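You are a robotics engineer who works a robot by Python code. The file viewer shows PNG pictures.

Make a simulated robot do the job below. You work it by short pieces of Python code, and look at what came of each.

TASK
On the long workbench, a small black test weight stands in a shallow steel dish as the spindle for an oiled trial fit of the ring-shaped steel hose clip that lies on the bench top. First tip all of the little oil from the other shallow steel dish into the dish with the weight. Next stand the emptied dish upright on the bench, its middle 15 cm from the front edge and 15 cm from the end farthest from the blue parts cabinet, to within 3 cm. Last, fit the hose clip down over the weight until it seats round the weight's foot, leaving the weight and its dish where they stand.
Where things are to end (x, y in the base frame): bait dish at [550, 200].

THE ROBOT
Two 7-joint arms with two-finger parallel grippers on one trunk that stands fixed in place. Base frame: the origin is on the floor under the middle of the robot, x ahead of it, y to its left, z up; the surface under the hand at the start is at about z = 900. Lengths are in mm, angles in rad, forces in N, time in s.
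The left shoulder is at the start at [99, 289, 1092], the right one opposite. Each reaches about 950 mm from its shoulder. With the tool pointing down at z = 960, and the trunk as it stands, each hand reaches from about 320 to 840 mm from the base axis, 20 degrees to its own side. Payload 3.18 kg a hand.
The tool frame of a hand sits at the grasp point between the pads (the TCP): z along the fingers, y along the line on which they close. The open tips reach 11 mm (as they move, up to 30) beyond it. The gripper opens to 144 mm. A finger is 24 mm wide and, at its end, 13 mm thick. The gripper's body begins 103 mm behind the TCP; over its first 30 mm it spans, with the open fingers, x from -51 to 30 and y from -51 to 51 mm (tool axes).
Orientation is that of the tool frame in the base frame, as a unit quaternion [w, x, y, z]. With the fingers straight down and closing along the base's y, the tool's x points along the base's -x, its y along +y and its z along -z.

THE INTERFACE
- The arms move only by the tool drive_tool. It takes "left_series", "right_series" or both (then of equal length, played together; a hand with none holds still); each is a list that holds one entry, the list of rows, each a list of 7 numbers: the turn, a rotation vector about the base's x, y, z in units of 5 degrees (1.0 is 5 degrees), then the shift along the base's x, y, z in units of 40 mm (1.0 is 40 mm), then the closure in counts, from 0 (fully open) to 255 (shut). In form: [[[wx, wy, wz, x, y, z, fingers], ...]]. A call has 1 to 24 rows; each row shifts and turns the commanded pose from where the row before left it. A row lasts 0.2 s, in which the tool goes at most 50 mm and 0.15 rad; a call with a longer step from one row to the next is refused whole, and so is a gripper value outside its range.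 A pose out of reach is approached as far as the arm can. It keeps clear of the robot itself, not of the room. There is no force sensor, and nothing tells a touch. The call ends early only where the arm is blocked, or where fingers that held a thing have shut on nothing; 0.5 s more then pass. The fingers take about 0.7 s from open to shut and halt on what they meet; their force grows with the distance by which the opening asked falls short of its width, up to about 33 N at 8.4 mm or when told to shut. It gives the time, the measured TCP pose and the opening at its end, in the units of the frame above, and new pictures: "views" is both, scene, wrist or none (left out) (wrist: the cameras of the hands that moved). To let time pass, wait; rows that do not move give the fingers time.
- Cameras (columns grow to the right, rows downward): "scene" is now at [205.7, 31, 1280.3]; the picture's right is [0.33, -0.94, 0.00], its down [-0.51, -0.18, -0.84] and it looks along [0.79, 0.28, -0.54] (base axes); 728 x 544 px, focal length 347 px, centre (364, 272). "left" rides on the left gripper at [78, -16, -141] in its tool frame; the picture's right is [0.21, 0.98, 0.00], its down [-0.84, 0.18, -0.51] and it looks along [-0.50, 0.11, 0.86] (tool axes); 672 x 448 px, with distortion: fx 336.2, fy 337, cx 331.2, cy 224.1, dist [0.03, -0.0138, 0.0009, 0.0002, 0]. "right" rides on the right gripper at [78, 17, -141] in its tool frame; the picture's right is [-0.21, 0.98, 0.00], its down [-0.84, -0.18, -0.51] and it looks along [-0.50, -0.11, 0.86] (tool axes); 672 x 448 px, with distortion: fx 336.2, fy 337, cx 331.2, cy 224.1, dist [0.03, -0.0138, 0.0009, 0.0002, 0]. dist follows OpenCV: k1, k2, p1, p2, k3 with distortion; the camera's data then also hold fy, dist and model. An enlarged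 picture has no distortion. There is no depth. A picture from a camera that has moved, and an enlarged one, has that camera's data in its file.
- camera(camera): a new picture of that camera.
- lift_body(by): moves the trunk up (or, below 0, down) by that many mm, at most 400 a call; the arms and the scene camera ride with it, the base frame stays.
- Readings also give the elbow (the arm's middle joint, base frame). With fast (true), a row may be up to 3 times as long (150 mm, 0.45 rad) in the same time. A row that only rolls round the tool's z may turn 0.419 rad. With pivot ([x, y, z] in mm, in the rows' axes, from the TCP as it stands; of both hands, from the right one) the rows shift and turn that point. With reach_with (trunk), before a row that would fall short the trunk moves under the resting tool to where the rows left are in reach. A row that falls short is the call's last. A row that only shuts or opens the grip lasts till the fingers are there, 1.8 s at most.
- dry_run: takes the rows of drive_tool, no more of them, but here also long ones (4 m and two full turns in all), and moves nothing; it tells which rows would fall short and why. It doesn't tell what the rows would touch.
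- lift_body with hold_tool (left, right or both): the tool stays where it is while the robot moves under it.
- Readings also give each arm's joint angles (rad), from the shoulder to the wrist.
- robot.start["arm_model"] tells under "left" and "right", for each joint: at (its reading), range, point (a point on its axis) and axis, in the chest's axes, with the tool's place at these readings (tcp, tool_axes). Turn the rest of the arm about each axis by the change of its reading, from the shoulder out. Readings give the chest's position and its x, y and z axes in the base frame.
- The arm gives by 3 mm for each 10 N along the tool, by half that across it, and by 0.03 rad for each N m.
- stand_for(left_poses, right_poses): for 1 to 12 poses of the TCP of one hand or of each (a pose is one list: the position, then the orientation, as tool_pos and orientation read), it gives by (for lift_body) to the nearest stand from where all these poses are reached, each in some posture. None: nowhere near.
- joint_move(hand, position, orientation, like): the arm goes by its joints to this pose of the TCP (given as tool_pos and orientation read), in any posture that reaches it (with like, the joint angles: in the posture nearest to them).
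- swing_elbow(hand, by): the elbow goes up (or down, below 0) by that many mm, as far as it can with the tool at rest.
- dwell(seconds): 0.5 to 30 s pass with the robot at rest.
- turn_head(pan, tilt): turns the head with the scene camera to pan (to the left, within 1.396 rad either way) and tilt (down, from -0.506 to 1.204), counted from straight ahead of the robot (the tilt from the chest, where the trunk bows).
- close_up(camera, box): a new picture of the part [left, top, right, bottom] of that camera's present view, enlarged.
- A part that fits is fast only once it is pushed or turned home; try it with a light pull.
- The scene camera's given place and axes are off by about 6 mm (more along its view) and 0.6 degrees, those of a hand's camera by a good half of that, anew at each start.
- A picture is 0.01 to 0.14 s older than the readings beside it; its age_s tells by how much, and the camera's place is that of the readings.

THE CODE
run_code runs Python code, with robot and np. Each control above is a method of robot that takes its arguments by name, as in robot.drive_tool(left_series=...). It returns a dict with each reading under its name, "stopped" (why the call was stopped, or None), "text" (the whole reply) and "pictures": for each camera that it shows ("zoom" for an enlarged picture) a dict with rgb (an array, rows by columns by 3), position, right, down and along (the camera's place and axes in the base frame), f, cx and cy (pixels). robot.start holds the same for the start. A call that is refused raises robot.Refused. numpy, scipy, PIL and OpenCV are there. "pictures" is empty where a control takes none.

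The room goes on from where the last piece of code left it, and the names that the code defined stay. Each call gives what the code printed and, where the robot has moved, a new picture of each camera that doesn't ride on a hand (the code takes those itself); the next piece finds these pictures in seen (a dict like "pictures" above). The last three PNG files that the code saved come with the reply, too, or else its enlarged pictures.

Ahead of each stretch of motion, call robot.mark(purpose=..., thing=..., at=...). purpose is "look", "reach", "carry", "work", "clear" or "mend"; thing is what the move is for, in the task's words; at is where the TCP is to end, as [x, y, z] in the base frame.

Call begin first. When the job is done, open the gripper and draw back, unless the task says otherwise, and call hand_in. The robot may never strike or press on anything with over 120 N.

Request:
begin()

```text
The code runs in /workdir/runs/start0.
time_s: 0.0
left_tool_pos: [278.8, 200.1, 1300.3]
left_orientation: [0.0, 0.0, 1.0, 0.0]
left_grip_width: 143.8
left_joint angles: [2.915, 0.644, -1.449, 1.733, -1.705, 2.829, -2.944]
left_elbow: [236.1, 482.8, 1371.3]
right_tool_pos: [402.1, -117.0, 1267.7]
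right_orientation: [0.0, 0.001, 1.0, 0.001]
right_grip_width: 143.6
right_joint angles: [2.773, 0.407, -1.592, 1.518, -1.648, 2.503, -2.848]
right_elbow: [298.1, -401.0, 1376.3]
trunk travel left (down, up): [-176.0, 193.0]
chest position: [78.8, 0.4, 1097.1]
chest axes: [[0.9722, -0.0004, -0.234], [0.0004, 1.0, 0.0], [0.234, -0.0001, 0.9722]]
head pan, tilt: [0.337, 0.572]
at 0 s; pictures: scene
```

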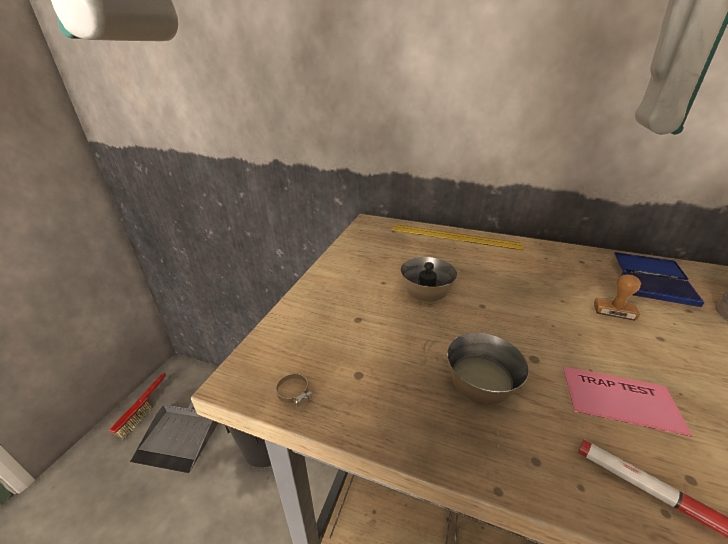

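```python
import numpy as np, cv2, json
from PIL import Image
S=robot.start
print({k:(v if k not in('pictures',) else None) for k,v in S.items()})
p=S['pictures']['scene']
print({k:v for k,v in p.items() if k!='rgb'})
z1=robot.close_up(camera='scene',box=[385,235,475,310])
z2=robot.close_up(camera='scene',box=[430,320,550,415])
z3=robot.close_up(camera='scene',box=[255,360,335,420])
for z in (z1,z2,z3):
    print({k:v for k,v in z['pictures']['zoom'].items() if k!='rgb'}, z['pictures']['zoom']['rgb'].shape)
```

```text
{'stopped': None, 'text': 'time_s: 0.0\nleft_tool_pos: [278.8, 200.1, 1300.3]\nleft_orientation: [0.0, 0.0, 1.0, 0.0]\nleft_grip_width: 143.8\nleft_joint angles: [2.915, 0.644, -1.449, 1.733, -1.705, 2.829, -2.944]\nleft_elbow: [236.1, 482.8, 1371.3]\nright_tool_pos: [402.1, -117.0, 1267.7]\nright_orientation: [0.0, 0.001, 1.0, 0.001]\nright_grip_width: 143.6\nright_joint angles: [2.773, 0.407, -1.592, 1.518, -1.648, 2.503, -2.848]\nright_elbow: [298.1, -401.0, 1376.3]\ntrunk travel left (down, up): [-176.0, 193.0]\nchest position: [78.8, 0.4, 1097.1]\nchest axes: [[0.9722, -0.0004, -0.234], [0.0004, 1.0, 0.0], [0.234, -0.0001, 0.9722]]\nhead pan, tilt: [0.337, 0.572]', 'time_s': 0.0, 'left_tool_pos': [278.8, 200.1, 1300.3], 'left_orientation': [0.0, 0.0, 1.0, 0.0], 'left_grip_width': 143.8, 'left_joint angles': [2.915, 0.644, -1.449, 1.733, -1.705, 2.829, -2.944], 'left_elbow': [236.1, 482.8, 1371.3], 'right_tool_pos': [402.1, -117.0, 1267.7], 'right_orientation': [0.0, 0.001, 1.0, 0.001], 'right_grip_width': 143.6, 'right_joint angles': [2.773, 0.407, -1.592, 1.518, -1.648, 2.503, -2.848], 'right_elbow': [298.1, -401.0, 1376.3], 'trunk travel left (down, up)': [-176.0, 193.0], 'chest position': [78.8, 0.4, 1097.1], 'chest axes': [[0.9722, -0.0004, -0.234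], [0.0004, 1.0, 0.0], [0.234, -0.0001, 0.9722]], 'head pan, tilt': [0.337, 0.572], 'pictures': None, 'arm_model': {'left': {'at': [2.91435, 0.64333, -1.44793, 1.73381, -1.70519, 2.82831, -2.94472], 'range': [[-1.15192, 2.96706], [-0.40143, 2.56563], [-2.56563, 2.56563], [0.03491, 2.51327], [-2.86234, 2.86234], [-2.86234, 2.86234], [-3.00197, 3.00197]], 'point': [[20.0, 215.6, 0.0], [20.0, 288.6, 0.0], [39.7, 354.1, 85.1], [86.1, 482.1, 302.7], [90.1, 401.9, 380.8], [86.8, 200.6, 488.9], [99.6, 200.6, 435.4]], 'axis': [[0.0, -1.0, 0.0], [-0.9743, 0.0, 0.2253], [-0.1803, -0.5999, -0.7795], [0.9835, -0.0981, -0.1519], [0.0148, 0.8808, -0.4732], [0.048, 0.8494, 0.5256], [-0.2338, 0.0004, 0.9723]], 'slides': [False, False, False, False, False, False, False], 'tcp': [145.4, 200.5, 244.8], 'tool_axes': [[-0.9723, 0.0002, -0.2338], [0.0003, 1.0, -0.0003], [0.2338, -0.0004, -0.9723]]}, 'right': {'at': [2.77368, 0.40649, -1.59244, 1.51896, -1.64759, 2.50228, -2.84803], 'range': [[-1.15192, 2.96706], [-0.40143, 2.56563], [-2.56563, 2.56563], [0.03491, 2.51327], [-2.86234, 2.86234], [-2.86234, 2.86234], [-3.00197, 3.00197]], 'point': [[20.0, -215.6, 0.0], [20.0, -288.6, 0.0], [56.1, -331.8, 93.6], [145.4, -403.8, 323.3], [174.7, -321.2, 393.0], [215.6, -116.4, 485.5], [228.5, -116.3, 432.0]], 'axis': [[0.0, -1.0, 0.0], [0.9331, 0.0, -0.3597], [0.3304, -0.3954, 0.857], [-0.9298, 0.0199, 0.3676], [0.1793, 0.8966, 0.4049], [-0.1262, 0.8291, -0.5447], [0.2341, 0.0001, -0.9722]], 'slides': [False, False, False, False, False, False, False], 'tcp': [274.4, -116.3, 241.5], 'tool_axes': [[-0.9722, 0.0005, -0.2341], [0.0005, 1.0, 0.0003], [0.2341, 0.0001, -0.9722]]}}}
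{'position': array([ 205.7,   31. , 1280.3]), 'right': array([ 0.3299, -0.944 ,  0.    ]), 'down': array([-0.5115, -0.1788, -0.8405]), 'along': array([ 0.7934,  0.2773, -0.5419]), 'f': 346.7, 'cx': 364.0, 'cy': 272.0, 'age_s': 0.126}
{'position': array([ 205.7,   31. , 1280.3]), 'right': array([ 0.3299, -0.944 ,  0.    ]), 'down': array([-0.5115, -0.1788, -0.8405]), 'along': array([ 0.7934,  0.2773, -0.5419]), 'f': 2514.5, 'cx': -114.7, 'cy': 268.4, 'age_s': 0.126} (544, 728, 3)
{'position': array([ 205.7,   31. , 1280.3]), 'right': array([ 0.3299, -0.944 ,  0.    ]), 'down': array([-0.5115, -0.1788, -0.8405]), 'along': array([ 0.7934,  0.2773, -0.5419]), 'f': 1985.2, 'cx': -357.5, 'cy': -274.9, 'age_s': 0.126} (544, 728, 3)
{'position': array([ 205.7,   31. , 1280.3]), 'right': array([ 0.3299, -0.944 ,  0.    ]), 'down': array([-0.5115, -0.1788, -0.8405]), 'along': array([ 0.7934,  0.2773, -0.5419]), 'f': 3143.2, 'cx': 989.6, 'cy': -797.9, 'age_s': 0.126} (544, 728, 3)
at 0 s; pictures: 002_zoom.png, 003_zoom.png, 004_zoom.png
```

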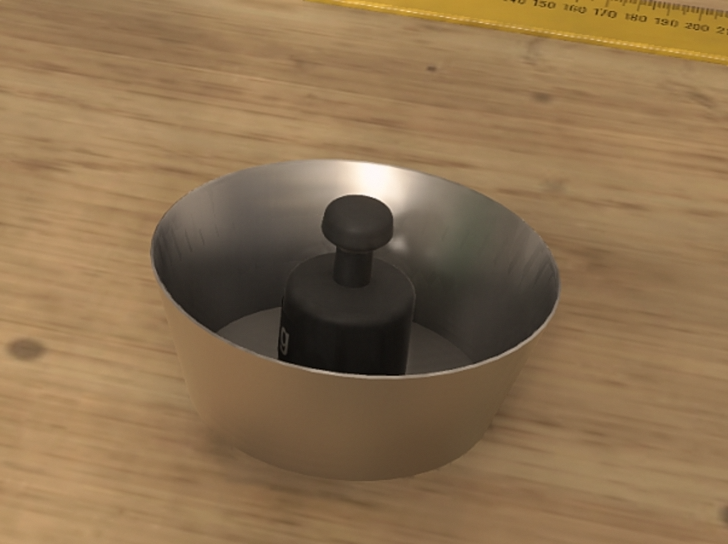

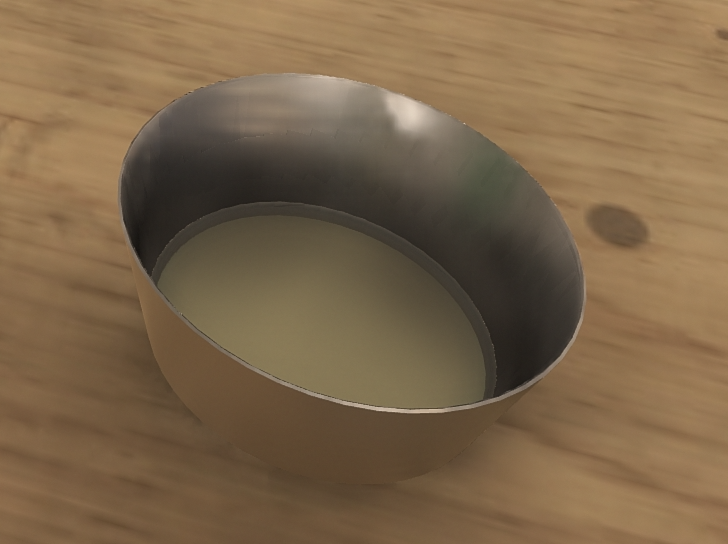

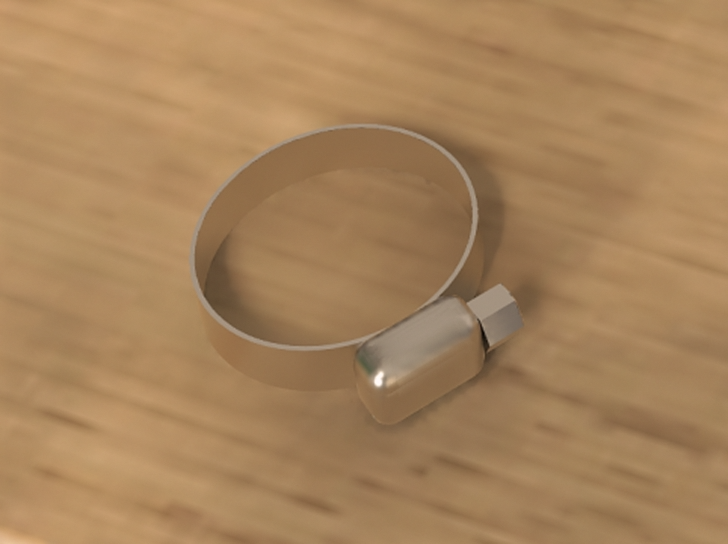

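```python
Z1,Z2,Z3=[z['pictures']['zoom'] for z in (z1,z2,z3)]
P0=p
cl=robot.camera(camera='left')['pictures']['left']; cr=robot.camera(camera='right')['pictures']['right']
for n,c in (('l',cl),('r',cr)):
    print({k:v for k,v in c.items() if k!='rgb'})
    Image.fromarray(c['rgb']).save(f'h{n}0.png')
def ray(c,u,v):
    if c.get('dist') is not None:
        K=np.array([[c['f'],0,c['cx']],[0,c.get('fy',c['f']),c['cy']],[0,0,1]])
        x,y=cv2.undistortPoints(np.array([[[u,v]]],float),K,np.array(c['dist']))[0,0]
    else:
        x,y=(u-c['cx'])/c['f'],(v-c['cy'])/c['f']
    d=np.array(c['along'])+x*np.array(c['right'])+y*np.array(c['down'])
    return np.array(c['position']),d/np.linalg.norm(d)
def hit(c,u,v,z):
    o,d=ray(c,u,v); return o+d*(z-o[2])/d[2]
def proj(c,P):
    P=np.atleast_2d(P)-np.array(c['position'])
    q=np.stack([P@c['right'],P@c['down'],P@c['along']],1)
    if c.get('dist') is not None:
        K=np.array([[c['f'],0,c['cx']],[0,c.get('fy',c['f']),c['cy']],[0,0,1]])
        return cv2.projectPoints(q.reshape(-1,1,3),np.zeros(3),np.zeros(3),K,np.array(c['dist']))[0].reshape(-1,2)
    return np.stack([c['cx']+c['f']*q[:,0]/q[:,2],c['cy']+c['f']*q[:,1]/q[:,2]],1)
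np.set_printoptions(precision=2,suppress=True)
for uv in [(192,398),(359,213),(600,543),(728,264),(293,390),(486,385),(428,290)]:
    print(uv,hit(p,*uv,900))
```

```text
{'position': array([ 199.6,  183.6, 1443.3]), 'right': array([-0.209 ,  0.9779,  0.0011]), 'down': array([0.8425, 0.1795, 0.5078]), 'along': array([ 0.4964,  0.107 , -0.8614]), 'f': 336.2, 'cx': 331.2, 'cy': 224.1, 'fy': 337.0, 'dist': array([ 0.03  , -0.0138,  0.0009,  0.0002,  0.    ]), 'model': 'radial', 'age_s': 0.125}
{'position': array([ 326.3, -100.3, 1407.7]), 'right': array([2.102e-01, 9.777e-01, 4.000e-04]), 'down': array([ 0.8428, -0.1815,  0.5067]), 'along': array([ 0.4955, -0.1061, -0.8621]), 'f': 336.2, 'cx': 331.2, 'cy': 224.1, 'fy': 337.0, 'dist': array([ 0.03  , -0.0138,  0.0009,  0.0002,  0.    ]), 'model': 'radial', 'age_s': 0.132}
(192, 398) [404.9  336.48 900.  ]
(359, 213) [1040.62  337.38  900.  ]
(600, 543) [ 401.78 -129.21  900.  ]
(728, 264) [1043.85 -485.53  900.  ]
(293, 390) [459.13 219.21 900.  ]
(486, 385) [551.94 -21.75 900.  ]
(428, 290) [743.31  91.89 900.  ]
at 0 s; pictures: hl0.png, hr0.png
```

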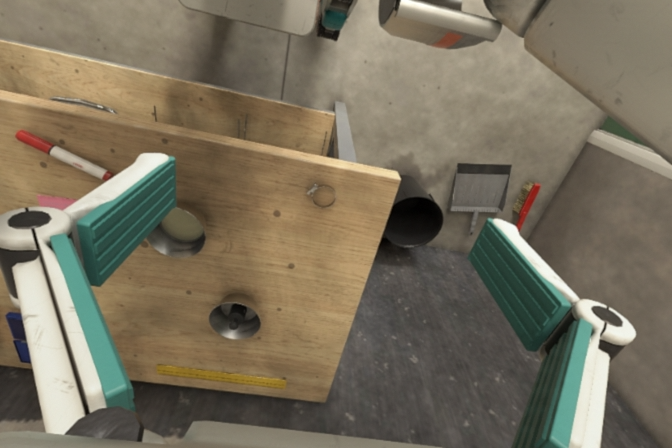

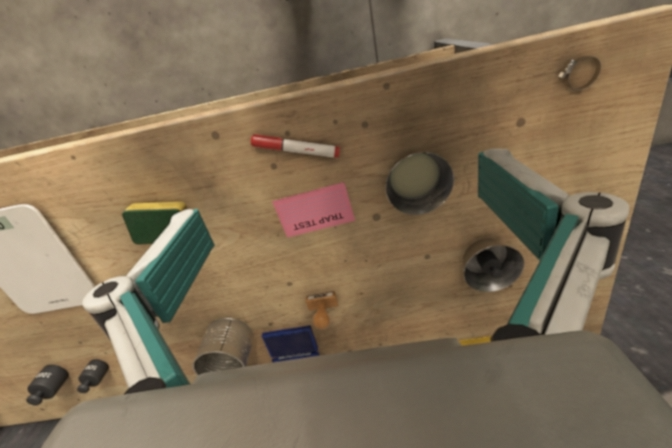

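```python
def zoom(cam,box,name=None):
    z=robot.close_up(camera=cam,box=box)['pictures']['zoom']
    if name: Image.fromarray(z['rgb']).save(name)
    return z
L1=zoom('left',[192,290,276,346],'L1.png')
L3=zoom('left',[280,168,364,224],'L3.png')
L2=zoom('left',[128,198,224,262],'L2.png')
R1=zoom('right',[445,232,541,296])
R2=zoom('right',[365,143,479,219])
R3=zoom('right',[535,46,619,102])
print({k:v for k,v in L1.items() if k!='rgb'})
```

```text
{'position': array([ 199.6,  183.6, 1443.3]), 'right': array([-0.21,  0.98,  0.  ]), 'down': array([0.84, 0.18, 0.51]), 'along': array([ 0.5 ,  0.11, -0.86]), 'f': 2705.7, 'cx': 1114.1, 'cy': -525.6, 'age_s': 0.125}
at 0 s; pictures: L1.png, L3.png, L2.png
```

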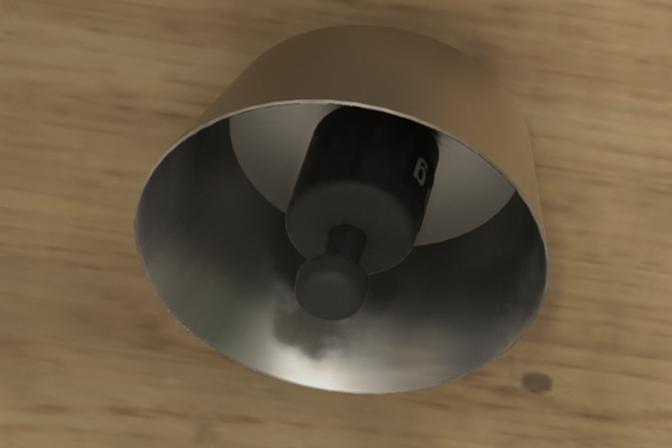

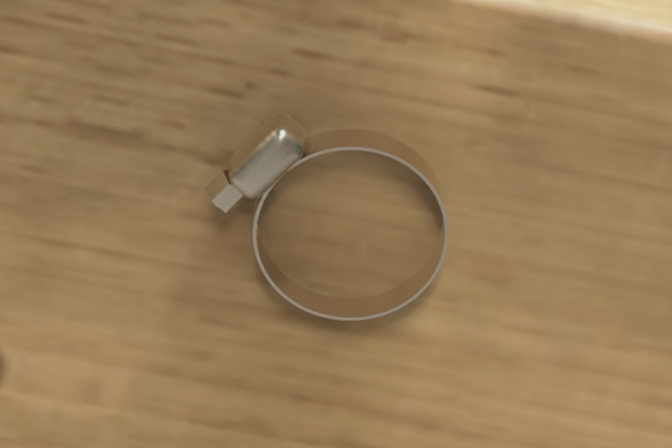

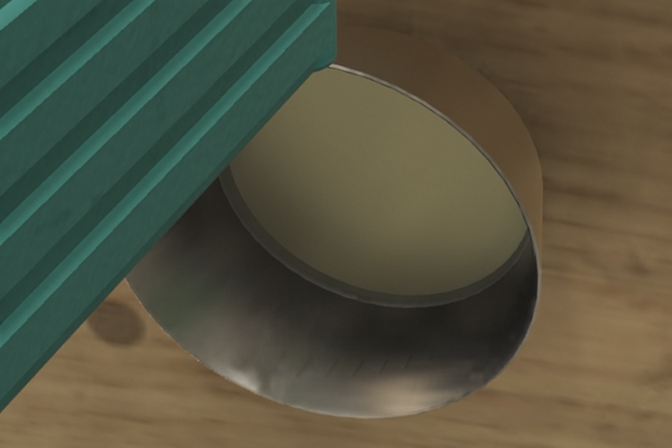

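```python
for n,z in (('R1',R1),('R2',R2),('R3',R3)): Image.fromarray(z['rgb']).save(n+'.png')
```

```text
at 0 s; pictures: R1.png, R2.png, R3.png
```

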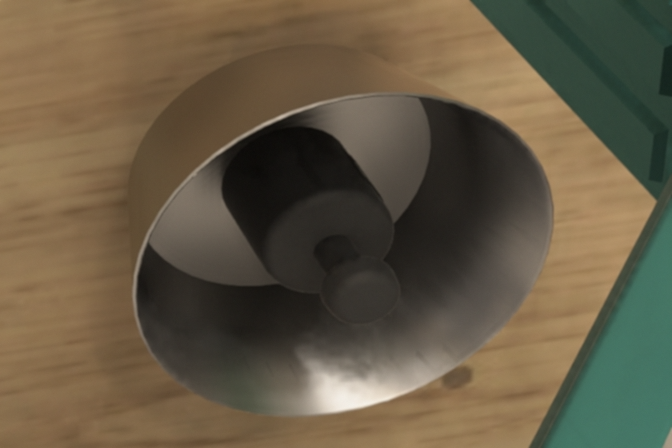

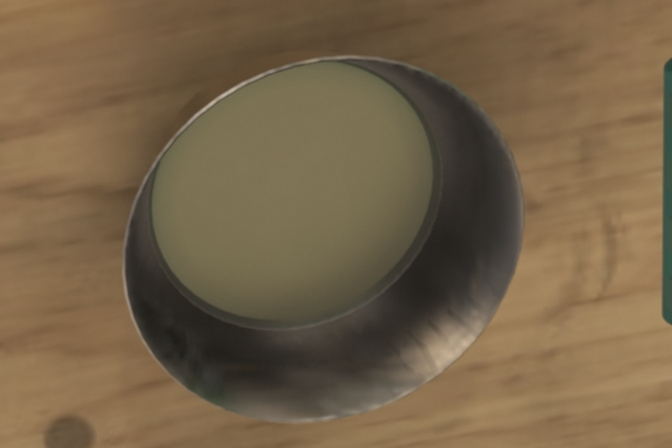

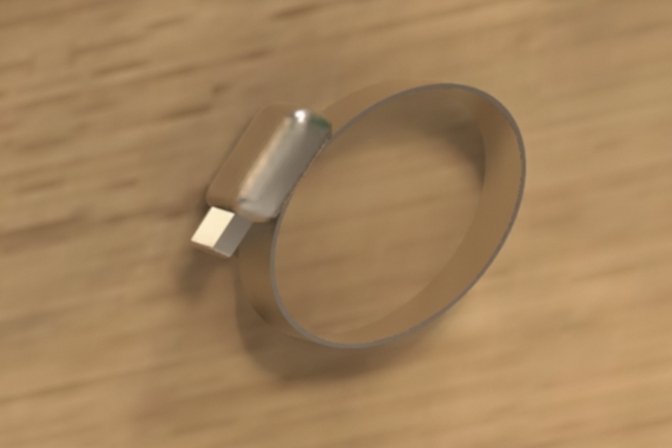

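```python
from scipy.optimize import least_squares
def circ_res(c,pts,x,y,z,r):
    out=[]
    for u,v in pts:
        h=hit(c,u,v,z); out.append(np.hypot(h[0]-x,h[1]-y)-r)
    return out
def fit1(c,pts,z):
    H=np.array([hit(c,u,v,z) for u,v in pts]); m=H.mean(0)
    s=least_squares(lambda q:np.hypot(H[:,0]-q[0],H[:,1]-q[1])-q[2],[m[0],m[1],30])
    return s.x,np.std(s.fun)
def fitN(views,x0):
    s=least_squares(lambda q:np.concatenate([circ_res(c,pts,*q) for c,pts in views]),x0)
    return s.x,np.std(s.fun)
Wr=[(Z1,[(150,255),(175,203),(250,169),(340,159),(430,173),(510,213),(560,280),(540,328),(480,363),(400,377),(300,367),(220,336),(165,291)]),
(L1,[(135,220),(160,160),(230,114),(310,101),(400,115),(480,156),(535,220),(547,270),(520,338),(450,382),(370,393),(280,378),(190,330)]),
(R1,[(134,290),(150,230),(220,152),(300,109),(380,94),(460,103),(525,145),(553,220),(520,303),(440,373),(350,409),(290,415),(200,396),(150,350)])]
Or=[(Z2,[(119,190),(140,128),(200,87),(280,73),(380,88),(470,125),(545,190),(585,290),(565,350),(500,397),(420,411),(320,397),(230,357),(160,292)]),
(L2,[(335,66),(420,100),(490,158),(528,228),(539,290),(505,368),(440,408),(370,418),(290,406),(200,362),(135,292)]),
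(R2,[(123,270),(150,170),(215,100),(300,60),(360,55),(440,78),(500,135),(524,215),(495,310),(420,385),(300,422),(200,397),(145,340)])]
Cr=[(Z3,[(193,255),(215,197),(280,146),(365,125),(430,141),(470,182),(476,220),(455,275),(340,345),(300,348),(240,334),(205,300)]),
(L3,[(254,235),(268,188),(305,158),(352,148),(405,162),(438,197),(447,235),(430,282),(390,312),(348,320),(300,308),(265,274)]),
(R3,[(273,265),(290,198),(340,130),(400,93),(450,85),(500,105),(524,165),(505,237),(450,305),(390,339),(345,346),(295,324)])]
for n,V,x0 in (('W',Wr,[740,90,940,50]),('O',Or,[540,-20,940,50]),('C',Cr,[450,220,910,20])):
    x,s=fitN(V,x0); print(n,x,s)
    for c,pts in V: print('   ',fit1(c,pts,x[2]))
    print('  LR',fitN(V[1:],x0))
def tri(obs):
    A=np.zeros((3,3));b=np.zeros(3)
    for c,u,v in obs:
        o,d=ray(c,u,v);M=np.eye(3)-np.outer(d,d);A+=M;b+=M@o
    X=np.linalg.solve(A,b)
    return X,[round(float(np.linalg.norm(np.cross(X-ray(c,u,v)[0],ray(c,u,v)[1]))),1) for c,u,v in obs]
print('knob',tri([(Z1,358,217),(L1,331,289),(R1,361,291)]))
print('corner',tri([(P0,192,398),(cl,400,178)]),hit(cl,400,178,900),hit(cl,326,402,900),hit(cl,0,102,900))
```

```text
W [751.91  98.29 938.55  51.56] 5.798836155614341
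    (array([748.32,  95.76,  50.59]), np.float64(0.39080812108869994))
    (array([762.77,  98.71,  53.08]), np.float64(0.20971903986932106))
    (array([744.84,  99.51,  50.5 ]), np.float64(0.2686404154941659))
  LR (array([742.08,  97.97, 950.13,  50.85]), np.float64(6.023092394876228))
O [556.15 -15.23 945.22  50.94] 3.1729157109203836
    (array([552.87, -14.37,  49.84]), np.float64(0.2826331733052748))
    (array([561.27, -17.05,  52.52]), np.float64(0.23648174012504156))
    (array([553.81, -14.49,  50.02]), np.float64(0.21026437619936686))
  LR (array([552.51, -14.95, 953.73,  50.82]), np.float64(2.4975244875584557))
C [457.93 223.35 906.67  20.52] 2.333499664552808
    (array([460.28, 220.65,  20.02]), np.float64(0.2994095403880784))
    (array([458.17, 226.08,  21.24]), np.float64(0.1688208719421982))
    (array([455.07, 223.15,  20.09]), np.float64(0.2750423263098306))
  LR (array([457.47, 225.52, 904.33,  20.82]), np.float64(1.5440385465933455))
knob (array([748.27,  98.49, 954.06]), [3.5, 7.3, 5.1])
corner (array([410.08, 353.45, 879.51]), [5.3, 5.3]) [397.28 348.4  900.  ] [1057.53  353.16  900.  ] [ 406.57 -287.97  900.  ]
at 0 s; pictures: none, as the robot has not moved
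```

```python
def ortho(c,x0,x1,y0,y1,z=900,s=1.0):
    xs=np.arange(x1,x0,-s); ys=np.arange(y1,y0,-s)
    X,Y=np.meshgrid(xs,ys,indexing='ij')
    uv=proj(c,np.stack([X.ravel(),Y.ravel(),np.full(X.size,z)],1)).astype(np.float32)
    im=cv2.remap(c['rgb'],uv[:,0].reshape(X.shape),uv[:,1].reshape(X.shape),cv2.INTER_LINEAR)
    h,w=c['rgb'].shape[:2]
    m=((uv[:,0]>1)&(uv[:,0]<w-2)&(uv[:,1]>1)&(uv[:,1]<h-2)).reshape(X.shape)
    return im,m
def mosaic(cam,boxes,**k):
    out=None;Zs=[]
    for b in boxes:
        z=zoom(cam,b);Zs.append(z)
        im,m=ortho(z,**k)
        if out is None: out=np.zeros_like(im)
        out[m]=im[m]
    return out,Zs
K=dict(x0=370,x1=1080,y0=-330,y1=380)
def tiles(u0,v0,u1,v1,w,h):
    nu=int(np.ceil((u1-u0-w)/(w-8)))+1; nv=int(np.ceil((v1-v0-h)/(h-8)))+1
    return [[int(u),int(v),int(u)+w,int(v)+h] for u in np.linspace(u0,u1-w,nu) for v in np.linspace(v0,v1-h,nv)]
oS,ZS=mosaic('scene',tiles(180,200,728,544,242,181),**K)
oL,ZL=mosaic('left',tiles(0,90,420,420,224,149),**K)
oR,ZR=mosaic('right',tiles(150,0,672,360,224,149),**K)
for n,o in (('oS',oS),('oL',oL),('oR',oR)): Image.fromarray(o).save(n+'.png')
```

```text
at 0 s; pictures: oS.png, oL.png, oR.png
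```

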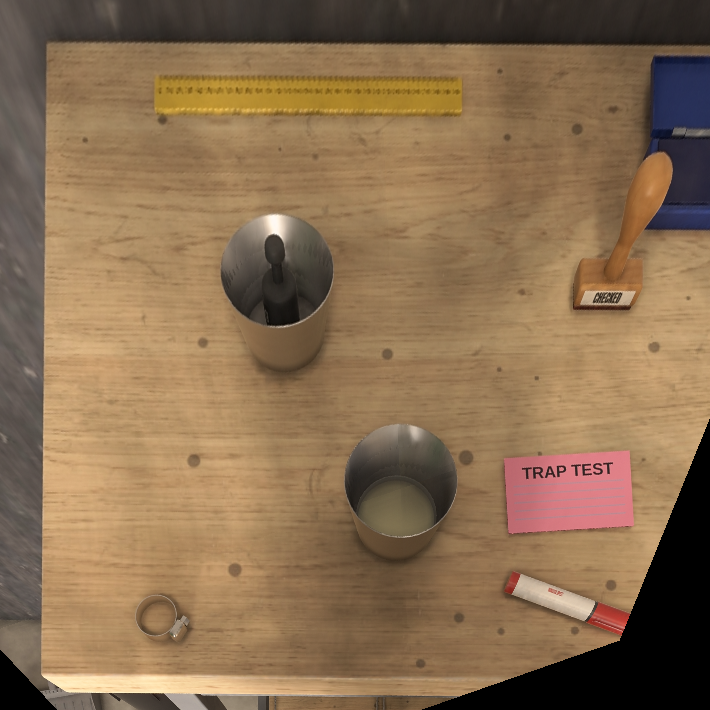

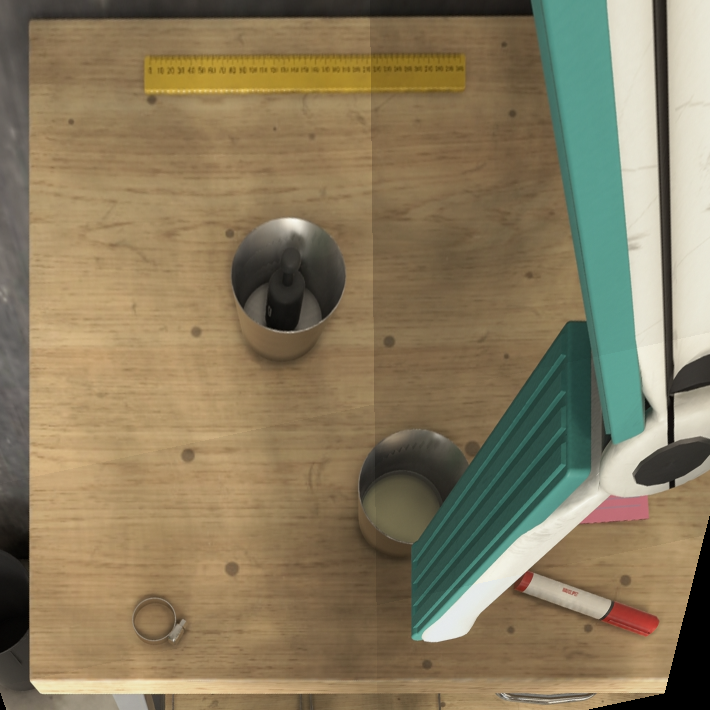

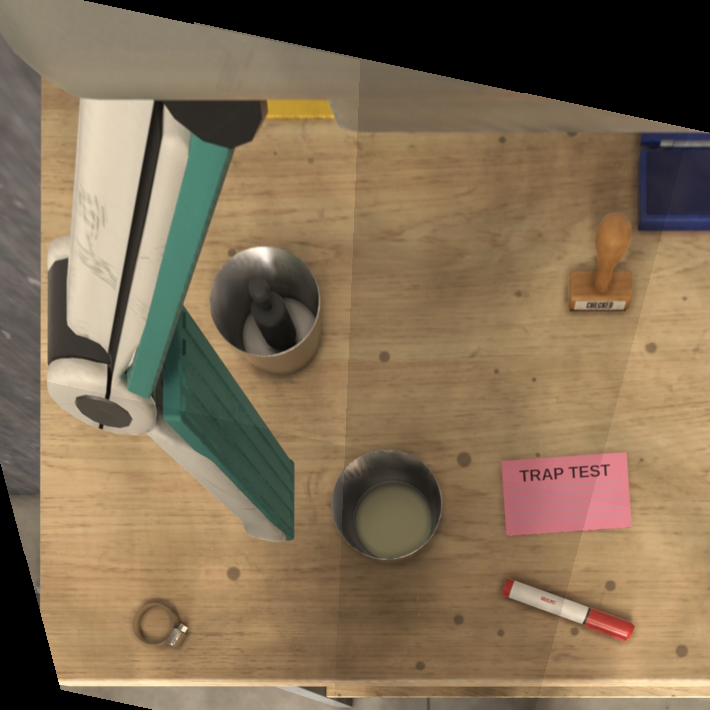

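```python
from scipy.spatial.transform import Rotation as Rot
def blob(o,c,r,rad=9):
    g=o.astype(float).mean(2)
    for _ in range(3):
        ci,ri=int(round(c)),int(round(r))
        w=g[ri-rad:ri+rad+1,ci-rad:ci+rad+1]
        bg=np.median(np.r_[w[0],w[-1],w[:,0],w[:,-1]]); fg=np.percentile(w[rad-1:rad+2,rad-1:rad+2],50)
        m=np.clip((bg-w)/(bg-fg+1e-6)*2-0.7,0,1)
        yy,xx=np.mgrid[-rad:rad+1,-rad:rad+1]
        c=ci+(m*xx).sum()/m.sum(); r=ri+(m*yy).sum()/m.sum()
    return c,r
feat=[ # S, L, R , radius
((194,461),(188,455),None,10),((235,570),(232,569),(233,574),10),((203,343),(196,332),None,9),((387,354),(389,342),(384,356),9),
((420,663),(427,664),(420,665),8),((501,631),(510,629),(501,633),7),((611,585),(625,580),(610,585),9),((85,140),(71,122),None,6),
((507,137),(512,114),(502,140),7),((521,292),(529,275),(517,292),7),((499,369),(506,356),(496,371),5),((466,458),None,(464,459),11),
((459,618),None,(459,620),8),((654,347),None,(651,348),9),((537,378),None,(534,379),5),((500,71),(504,44),None,5),((315,157),(312,136),(310,160),5)]
cams0=[P0,cl,cr]; orth=[oS,oL,oR]
obs=[]
for i,f in enumerate(feat):
    for k in range(3):
        if f[k] is None: continue
        c,r=blob(orth[k],*f[k],rad=f[3])
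        if np.hypot(c-f[k][0],r-f[k][1])>2: print('moved',i,k,c,r,f[k]); c,r=f[k]
        obs.append((i,k,np.array([1080-r,380-c,900.])))
zl=zoom('left',[150,345,300,405],'rl.png'); zs=zoom('scene',[385,205,535,265],'rs.png')
a,_=ortho(zl,970,1040,-100,250,z=901,s=0.25); b,_=ortho(zs,950,1020,-100,250,z=901,s=0.25)
Image.fromarray(np.vstack([a,b])).save('ruler.png')
```

```text
at 0 s; pictures: rl.png, rs.png, ruler.png
```

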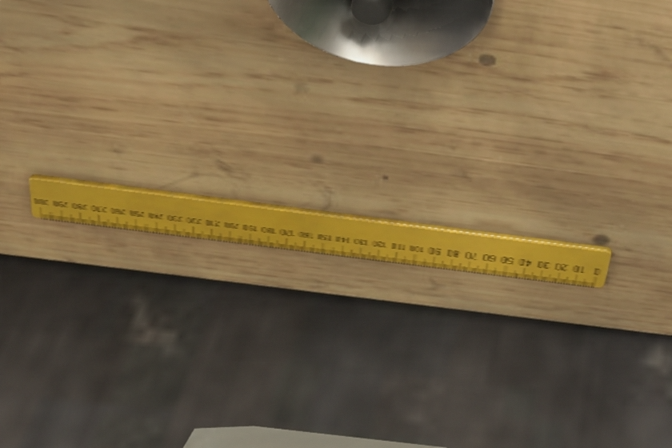

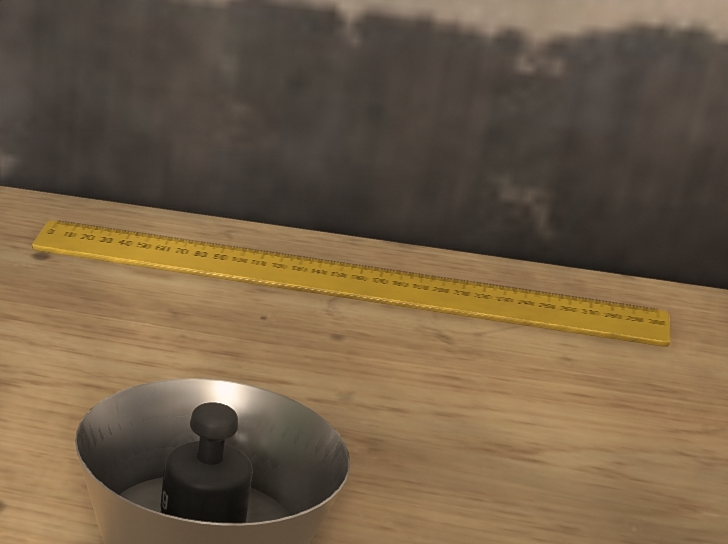

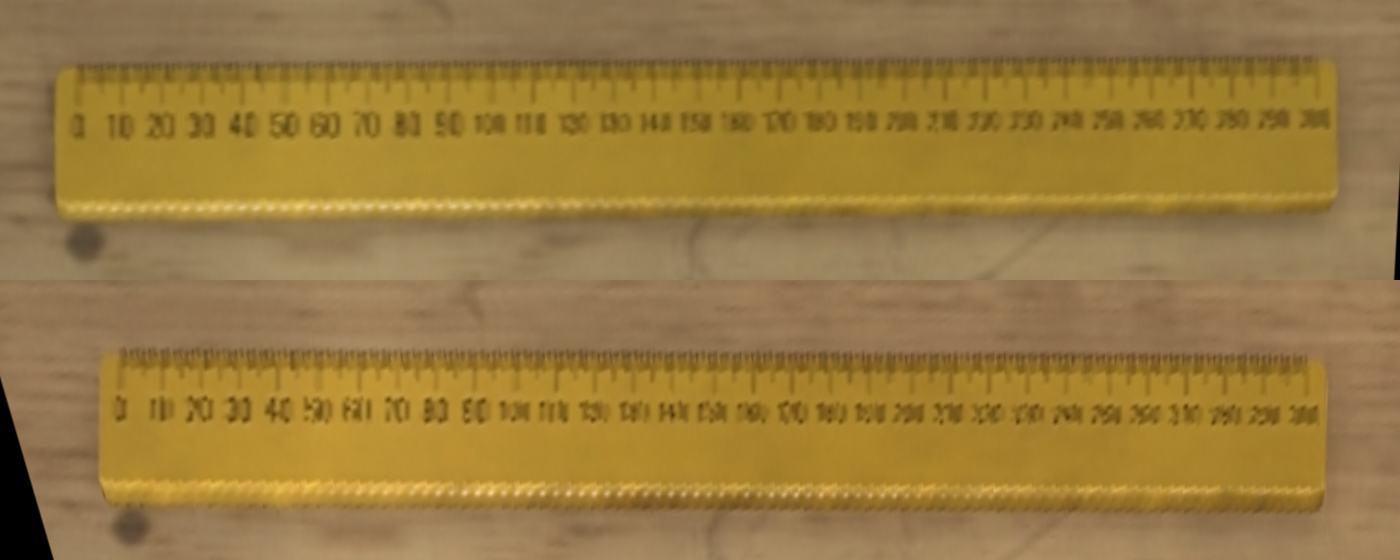

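```python
def corr(c,e):
    # e: 3 shift (cam axes), 3 rot (cam axes), 1 focal scale
    A=np.stack([c['right'],c['down'],c['along']],1); U,_,Vt=np.linalg.svd(A); A=U@Vt
    B=A@Rot.from_rotvec(e[3:6]).as_matrix()
    d=dict(c); d['position']=np.array(c['position'])+A@e[:3]
    d['right'],d['down'],d['along']=B.T
    d['f']=c['f']*(1+e[6])
    if 'fy' in c: d['fy']=c['fy']*(1+e[6])
    return d
ob=[(i,k,proj(cams0[k],P)[0]) for i,k,P in obs]
rul=[(1,proj(cl,[1040-90*.25,250-78*.25,901])[0],proj(cl,[1040-84*.25,250-1316*.25,901])[0]),
     (0,proj(P0,[1020-(375-280)*.25,250-121*.25,901])[0],proj(P0,[1020-(382-280)*.25,250-1306*.25,901])[0])]
corners=[(0,proj(P0,[1080-673,380-41,900])[0]),(1,proj(cl,[1080-680,380-30,900])[0])]
cback=[(0,proj(P0,[1080-42,380-47,900])[0]),(1,proj(cl,[1080-19,380-29,900])[0])]
nF=len(feat)
def BA(fs,usecorner,zs_=3):
    def res(q):
        E=q[:21].reshape(3,7); z=q[21]; F=q[22:22+2*nF].reshape(-1,2); r=q[22+2*nF:]
        C=[corr(c,e) for c,e in zip(cams0,E)]
        out=[]
        for i,k,uv in ob: out+=list((proj(C[k],[*F[i],z])[0]-uv)/0.15)
        a=np.array([r[0],r[1],z+2]); b=a+300*np.array([np.sin(r[2]),-np.cos(r[2]),0])
        for k,ua,ub in rul: out+=list((proj(C[k],a)[0]-ua)/0.4)+list((proj(C[k],b)[0]-ub)/0.4)
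        if usecorner:
            for k,uv in corners: out+=list((proj(C[k],[400,350,z])[0]-uv)/1.0)
            for k,uv in cback: out+=list((proj(C[k],[r[3],350,z])[0]-uv)/0.7)
        else: out.append(r[3]-1050)
        for j,V in enumerate((Wr,Or,Cr)):
            for k,(c,pts) in enumerate(V): out+=list(np.array(circ_res(corr(c,E[k]),pts,*r[4+4*j:8+4*j]))/0.4)
        for k,e in enumerate(E):
            s=1 if k==0 else 0.55
            out+=list(e[:3]/(np.array([4,4,7])*s))+list(e[3:6]/(0.007*s))+[e[6]/fs]
        out.append((z-900)/zs_)
        return np.array(out)
    F0=np.array([np.mean([P[:2] for i,k,P in obs if i==j],0) for j in range(nF)])
    q0=np.r_[np.zeros(21),900,F0.ravel(),1005,225,0,1050,752,98,940,51,556,-15,940,51,458,223,909,20.5]
    s=least_squares(res,q0,x_scale='jac')
    q=s.x;E=q[:21].reshape(3,7)
    print('cost',2*s.cost,len(s.fun)-len(q),'z',q[21]); print(np.c_[E[:,:3],np.degrees(E[:,3:6]),100*E[:,6]]); print(q[22+2*nF:].reshape(4,4))
    C=[corr(c,e) for c,e in zip(cams0,E)]
    print([hit(C[k],*uv,q[21]) for k,uv in corners+cback])
    return q
qa=BA(1e-5,False);qb=BA(0.01,False);qc=BA(0.01,True);qd=BA(1e-5,True)
```

```text
cost 104.54144213549459 159 z 900.9164661054958
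[[-2.6  -3.66 -9.42 -0.06 -0.45 -0.19 -0.  ]
 [-0.52 -1.93 13.71  0.06  0.09  0.15  0.  ]
 [-0.36  1.3  -8.   -0.15  0.02  0.05 -0.  ]]
[[ 998.22  229.79   -0.   1050.  ]
 [ 749.31  102.39  940.62   51.32]
 [ 558.35  -11.98  941.13   51.47]
 [ 454.85  226.28  909.96   20.38]]
[array([401.17, 347.49, 900.92]), array([399.68, 347.44, 900.92]), array([1042.08,  345.98,  900.92]), array([1042.55,  347.16,  900.92])]
cost 95.9211503235936 159 z 900.5291814492014
[[-2.29 -3.63 -9.35 -0.08 -0.43 -0.2   0.04]
 [ 0.1  -3.03  9.54 -0.05 -0.02  0.15  0.89]
 [-0.16  2.57 -4.32 -0.05 -0.05  0.03 -0.69]]
[[ 998.17  229.16    0.   1050.  ]
 [ 749.54  101.9   940.32   51.29]
 [ 558.76  -12.48  940.7    51.5 ]
 [ 455.31  225.87  909.39   20.38]]
[array([401.45, 347.04, 900.53]), array([400.16, 346.84, 900.53]), array([1042.06,  345.23,  900.53]), array([1042.04,  345.9 ,  900.53])]
cost 98.73165636263384 166 z 900.25272435289
[[-3.77 -3.82 -9.64 -0.08 -0.54 -0.23  0.  ]
 [ 1.65 -2.95  9.23 -0.02  0.08  0.08  0.76]
 [ 0.89  2.28 -4.67 -0.03  0.05 -0.04 -0.72]]
[[ 998.21  232.34    0.   1042.63]
 [ 749.43  104.61  940.12   51.37]
 [ 558.57  -10.3   940.47   51.56]
 [ 454.58  228.29  909.17   20.42]]
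[array([400.45, 349.69, 900.25]), array([399.15, 349.45, 900.25]), array([1042.23,  349.06,  900.25]), array([1042.19,  349.68,  900.25])]
cost 106.7231473894227 166 z 900.5554193728312
[[-3.82 -3.78 -9.62 -0.06 -0.53 -0.21 -0.  ]
 [ 0.84 -1.96 13.06  0.07  0.16  0.1   0.  ]
 [ 0.52  1.1  -8.3  -0.13  0.1  -0.   -0.  ]]
[[ 998.37  232.28    0.   1043.  ]
 [ 749.36  104.54  940.33   51.38]
 [ 558.31  -10.24  940.82   51.53]
 [ 454.38  228.23  909.69   20.41]]
[array([400.51, 349.64, 900.56]), array([399.03, 349.54, 900.56]), array([1042.33,  348.95,  900.56]), array([1042.76,  350.07,  900.56])]
at 0 s; pictures: none, as the robot has not moved
```

```python
E=qc[:21].reshape(3,7); ES,EL,ER=E
cZ1,cZ2,cZ3=[corr(c,ES) for c in (Z1,Z2,Z3)]
cL1,cL2,cL3=[corr(c,EL) for c in (L1,L2,L3)]
cR1,cR2,cR3=[corr(c,ER) for c in (R1,R2,R3)]
print('knob',tri([(cZ1,358,222),(cL1,331,287),(cR1,361,290)]))
print('neck base',tri([(cZ1,352,277),(cL1,347,238),(cR1,334,253)]))
print('W floor',fit1(cL1,[(230,130),(240,168),(280,210),(420,245),(470,235),(515,195)],901),fit1(cR1,[(150,245),(200,277),(260,286),(398,220),(425,175),(428,120)],901))
print('W base out',fit1(cZ1,[(215,432),(260,462),(330,479),(400,478),(460,459),(490,430)],900))
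print('O floor',fit1(cR2,[(150,210),(180,285),(270,329),(360,305),(425,240),(441,170),(420,100)],901),fit1(cZ2,[(152,275),(200,218),(280,202),(380,228),(460,285),(497,370)],901))
print('O oil',fit1(cR2,[(152,210),(186,281),(270,320),(355,298),(418,235),(433,170),(412,103)],903),fit1(cZ2,[(159,283),(205,231),(280,215),(375,240),(450,295),(486,375)],903))
def ring(x,y,z,r,n=120):
    t=np.linspace(0,2*np.pi,n); return np.c_[x+r*np.cos(t),y+r*np.sin(t),np.full(n,z)]
def draw(c,curves,name=None,col=(255,0,0),sc=1):
    im=np.ascontiguousarray(c['rgb'].copy())
    if sc!=1: im=cv2.resize(im,None,fx=sc,fy=sc,interpolation=cv2.INTER_CUBIC)
    for P in curves:
        uv=(proj(c,P)+0.5)*sc-0.5
        for u,v in uv:
            if abs(u)<5000 and abs(v)<5000: cv2.circle(im,(int(round(u*16)),int(round(v*16))),14,col,-1,cv2.LINE_AA,4)
    if name: Image.fromarray(im).save(name)
    return im
wx,wy=749.4,104.5
cur=[ring(wx,wy,940.2,51.4),ring(wx,wy,901,39),ring(wx,wy,901,16.5,40),ring(wx,wy,933,16.5,40),ring(wx,wy,954,8.7,30)]
def gam(c,g=0.6):
    d=dict(c); d['rgb']=(255*(c['rgb']/255.)**g).astype(np.uint8); return d
draw(gam(cZ1),cur,'a.png');draw(gam(cL1),cur,'b.png');draw(gam(cR1),cur,'c.png');
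```

```text
knob (array([748.81, 104.59, 952.18]), [0.3, 0.2, 0.2])
neck base (array([750.19, 104.67, 934.96]), [0.4, 0.3, 0.7])
W floor (array([749.43, 105.04,  39.24]), np.float64(0.3731783970061897)) (array([749.98, 105.24,  38.79]), np.float64(0.19955474056595124))
W base out (array([750.03, 104.18,  40.74]), np.float64(0.27188530820908935))
O floor (array([560.7 ,  -8.74,  40.38]), np.float64(0.4218372719407382)) (array([563.15, -11.19,  40.94]), np.float64(0.2177217401894845))
O oil (array([558.68,  -9.73,  38.54]), np.float64(0.3478366591290691)) (array([558.61, -10.68,  38.46]), np.float64(0.17594383757014062))
at 0 s; pictures: a.png, b.png, c.png
```

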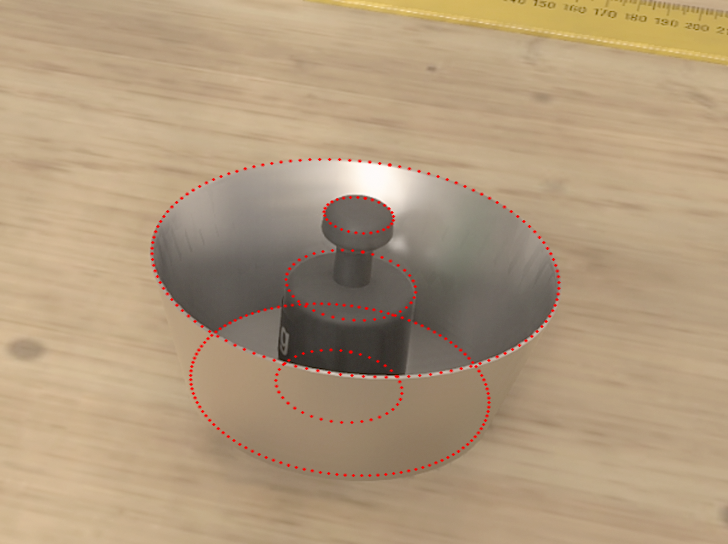

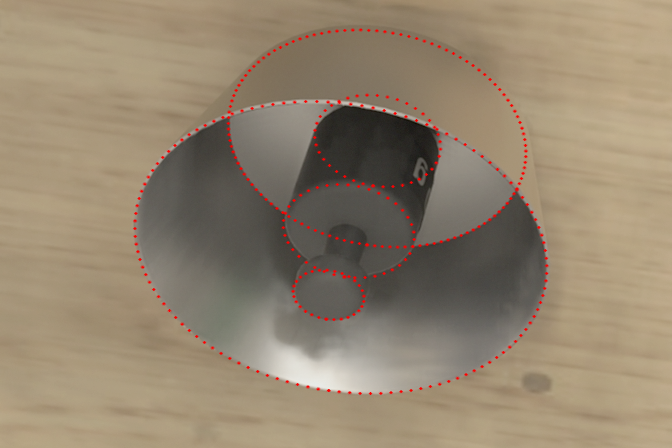

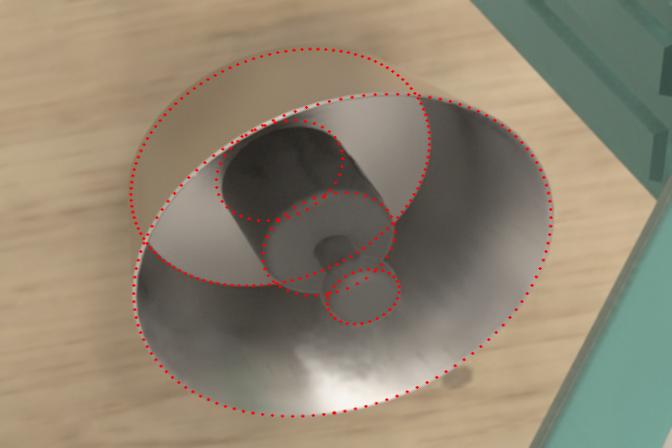

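```python
fa=zoom('left',[40,135,250,295],'fa.png'); fb=zoom('left',[430,200,640,360],'fb.png')
def Rq(q): return Rot.from_quat([q[1],q[2],q[3],q[0]])
def qR(R): x,y,z,w=R.as_quat(); return [w,x,y,z]
Rdown=Rq([0,0,1,0])
def Rz(a): return Rot.from_euler('z',a,degrees=True)
def pose_R(yaw,lean):
    # lean>0: fingers point toward d (the camera side, tool x)
    return Rz(yaw)*Rdown*Rot.from_euler('y',lean,degrees=True)
def rows_from(p0,R0,seq):
    rows=[]
    for p,R,g in seq:
        rows.append([*(np.degrees((R*R0.inv()).as_rotvec())/5),*((np.array(p)-p0)/40),float(g)]); p0,R0=np.array(p,float),R
    return [[float(x) for x in r] for r in rows]
Wc=np.array([749.3,104.3]);Oc=np.array([558.6,-10.5]);Cc=np.array([454.7,228.0])
pL=np.array(S['left_tool_pos']);RL=Rq(S['left_orientation'])
print(pose_R(57,40).as_matrix())
for yaw in (57,75,90):
  for lean in (35,45):
    d=np.array([np.cos(np.radians(180+yaw)),np.sin(np.radians(180+yaw))])
    seq=[([*(Oc-50*d),1010],pose_R(yaw,lean),0),([*Oc,940],pose_R(yaw,lean),0),([*Oc,1010],pose_R(yaw,lean),0),([*(Wc-85*d),1000],pose_R(yaw,lean),0),
     ([*(Wc-65*d),1000],pose_R(yaw,lean-50),0),([*(Wc-20*d),1003],pose_R(yaw,lean-105),0),([*(Wc-85*d),1020],pose_R(yaw,lean),0),([550,200,940],pose_R(yaw,lean),0),([550,200,1030],pose_R(yaw,lean),0),
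     ([*Cc,930],pose_R(57,0),0),([*Cc,1020],pose_R(57,0),0),([*Wc,1020],pose_R(57,0),0),([*Wc,932],pose_R(57,0),0)]
    r=robot.dry_run(left_series=[rows_from(pL,RL,seq)])
    print(yaw,lean,r['text'])
print(r.keys())
```

```text
[[-0.42 -0.84 -0.35]
 [-0.64  0.54 -0.54]
 [ 0.64  0.   -0.77]]
57 35 left hand would fall short: row 4, 5, 6, 7, 8 (row 4: the arm is stretched; short by 107.0 mm and 0.0 rad; another posture of the arm reaches the last pose; with reach_with the robot looks for a place from which the rows are in reach)
57 45 left hand would fall short: row 4, 5, 6, 7, 8 (row 4: the arm is stretched; short by 123.0 mm and 0.0 rad; another posture of the arm reaches the last pose; with reach_with the robot looks for a place from which the rows are in reach)
75 35 left hand would fall short: row 4, 5, 6, 7 (row 4: the arm is stretched; short by 22.0 mm and 0.0 rad; another posture of the arm reaches the last pose; with reach_with the robot looks for a place from which the rows are in reach)
75 45 left hand would fall short: row 4, 5, 6, 7 (row 4: the arm is stretched; short by 30.0 mm and 0.0 rad; another posture of the arm reaches the last pose; with reach_with the robot looks for a place from which the rows are in reach)
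90 35 left hand would fall short: row 6, 7 (row 6: the arm would meet the robot's body; short by 43.0 mm and 0.908 rad; another posture of the arm reaches the last pose; with reach_with the robot looks for a place from which the rows are in reach)
90 45 left hand would fall short: row 6, 7 (row 6: the arm would meet the robot's body; short by 36.0 mm and 0.768 rad; another posture of the arm reaches the last pose; with reach_with the robot looks for a place from which the rows are in reach)
dict_keys(['stopped', 'text', 'left hand would fall short', 'pictures'])
at 0 s; pictures: scene, fa.png, fb.png
```

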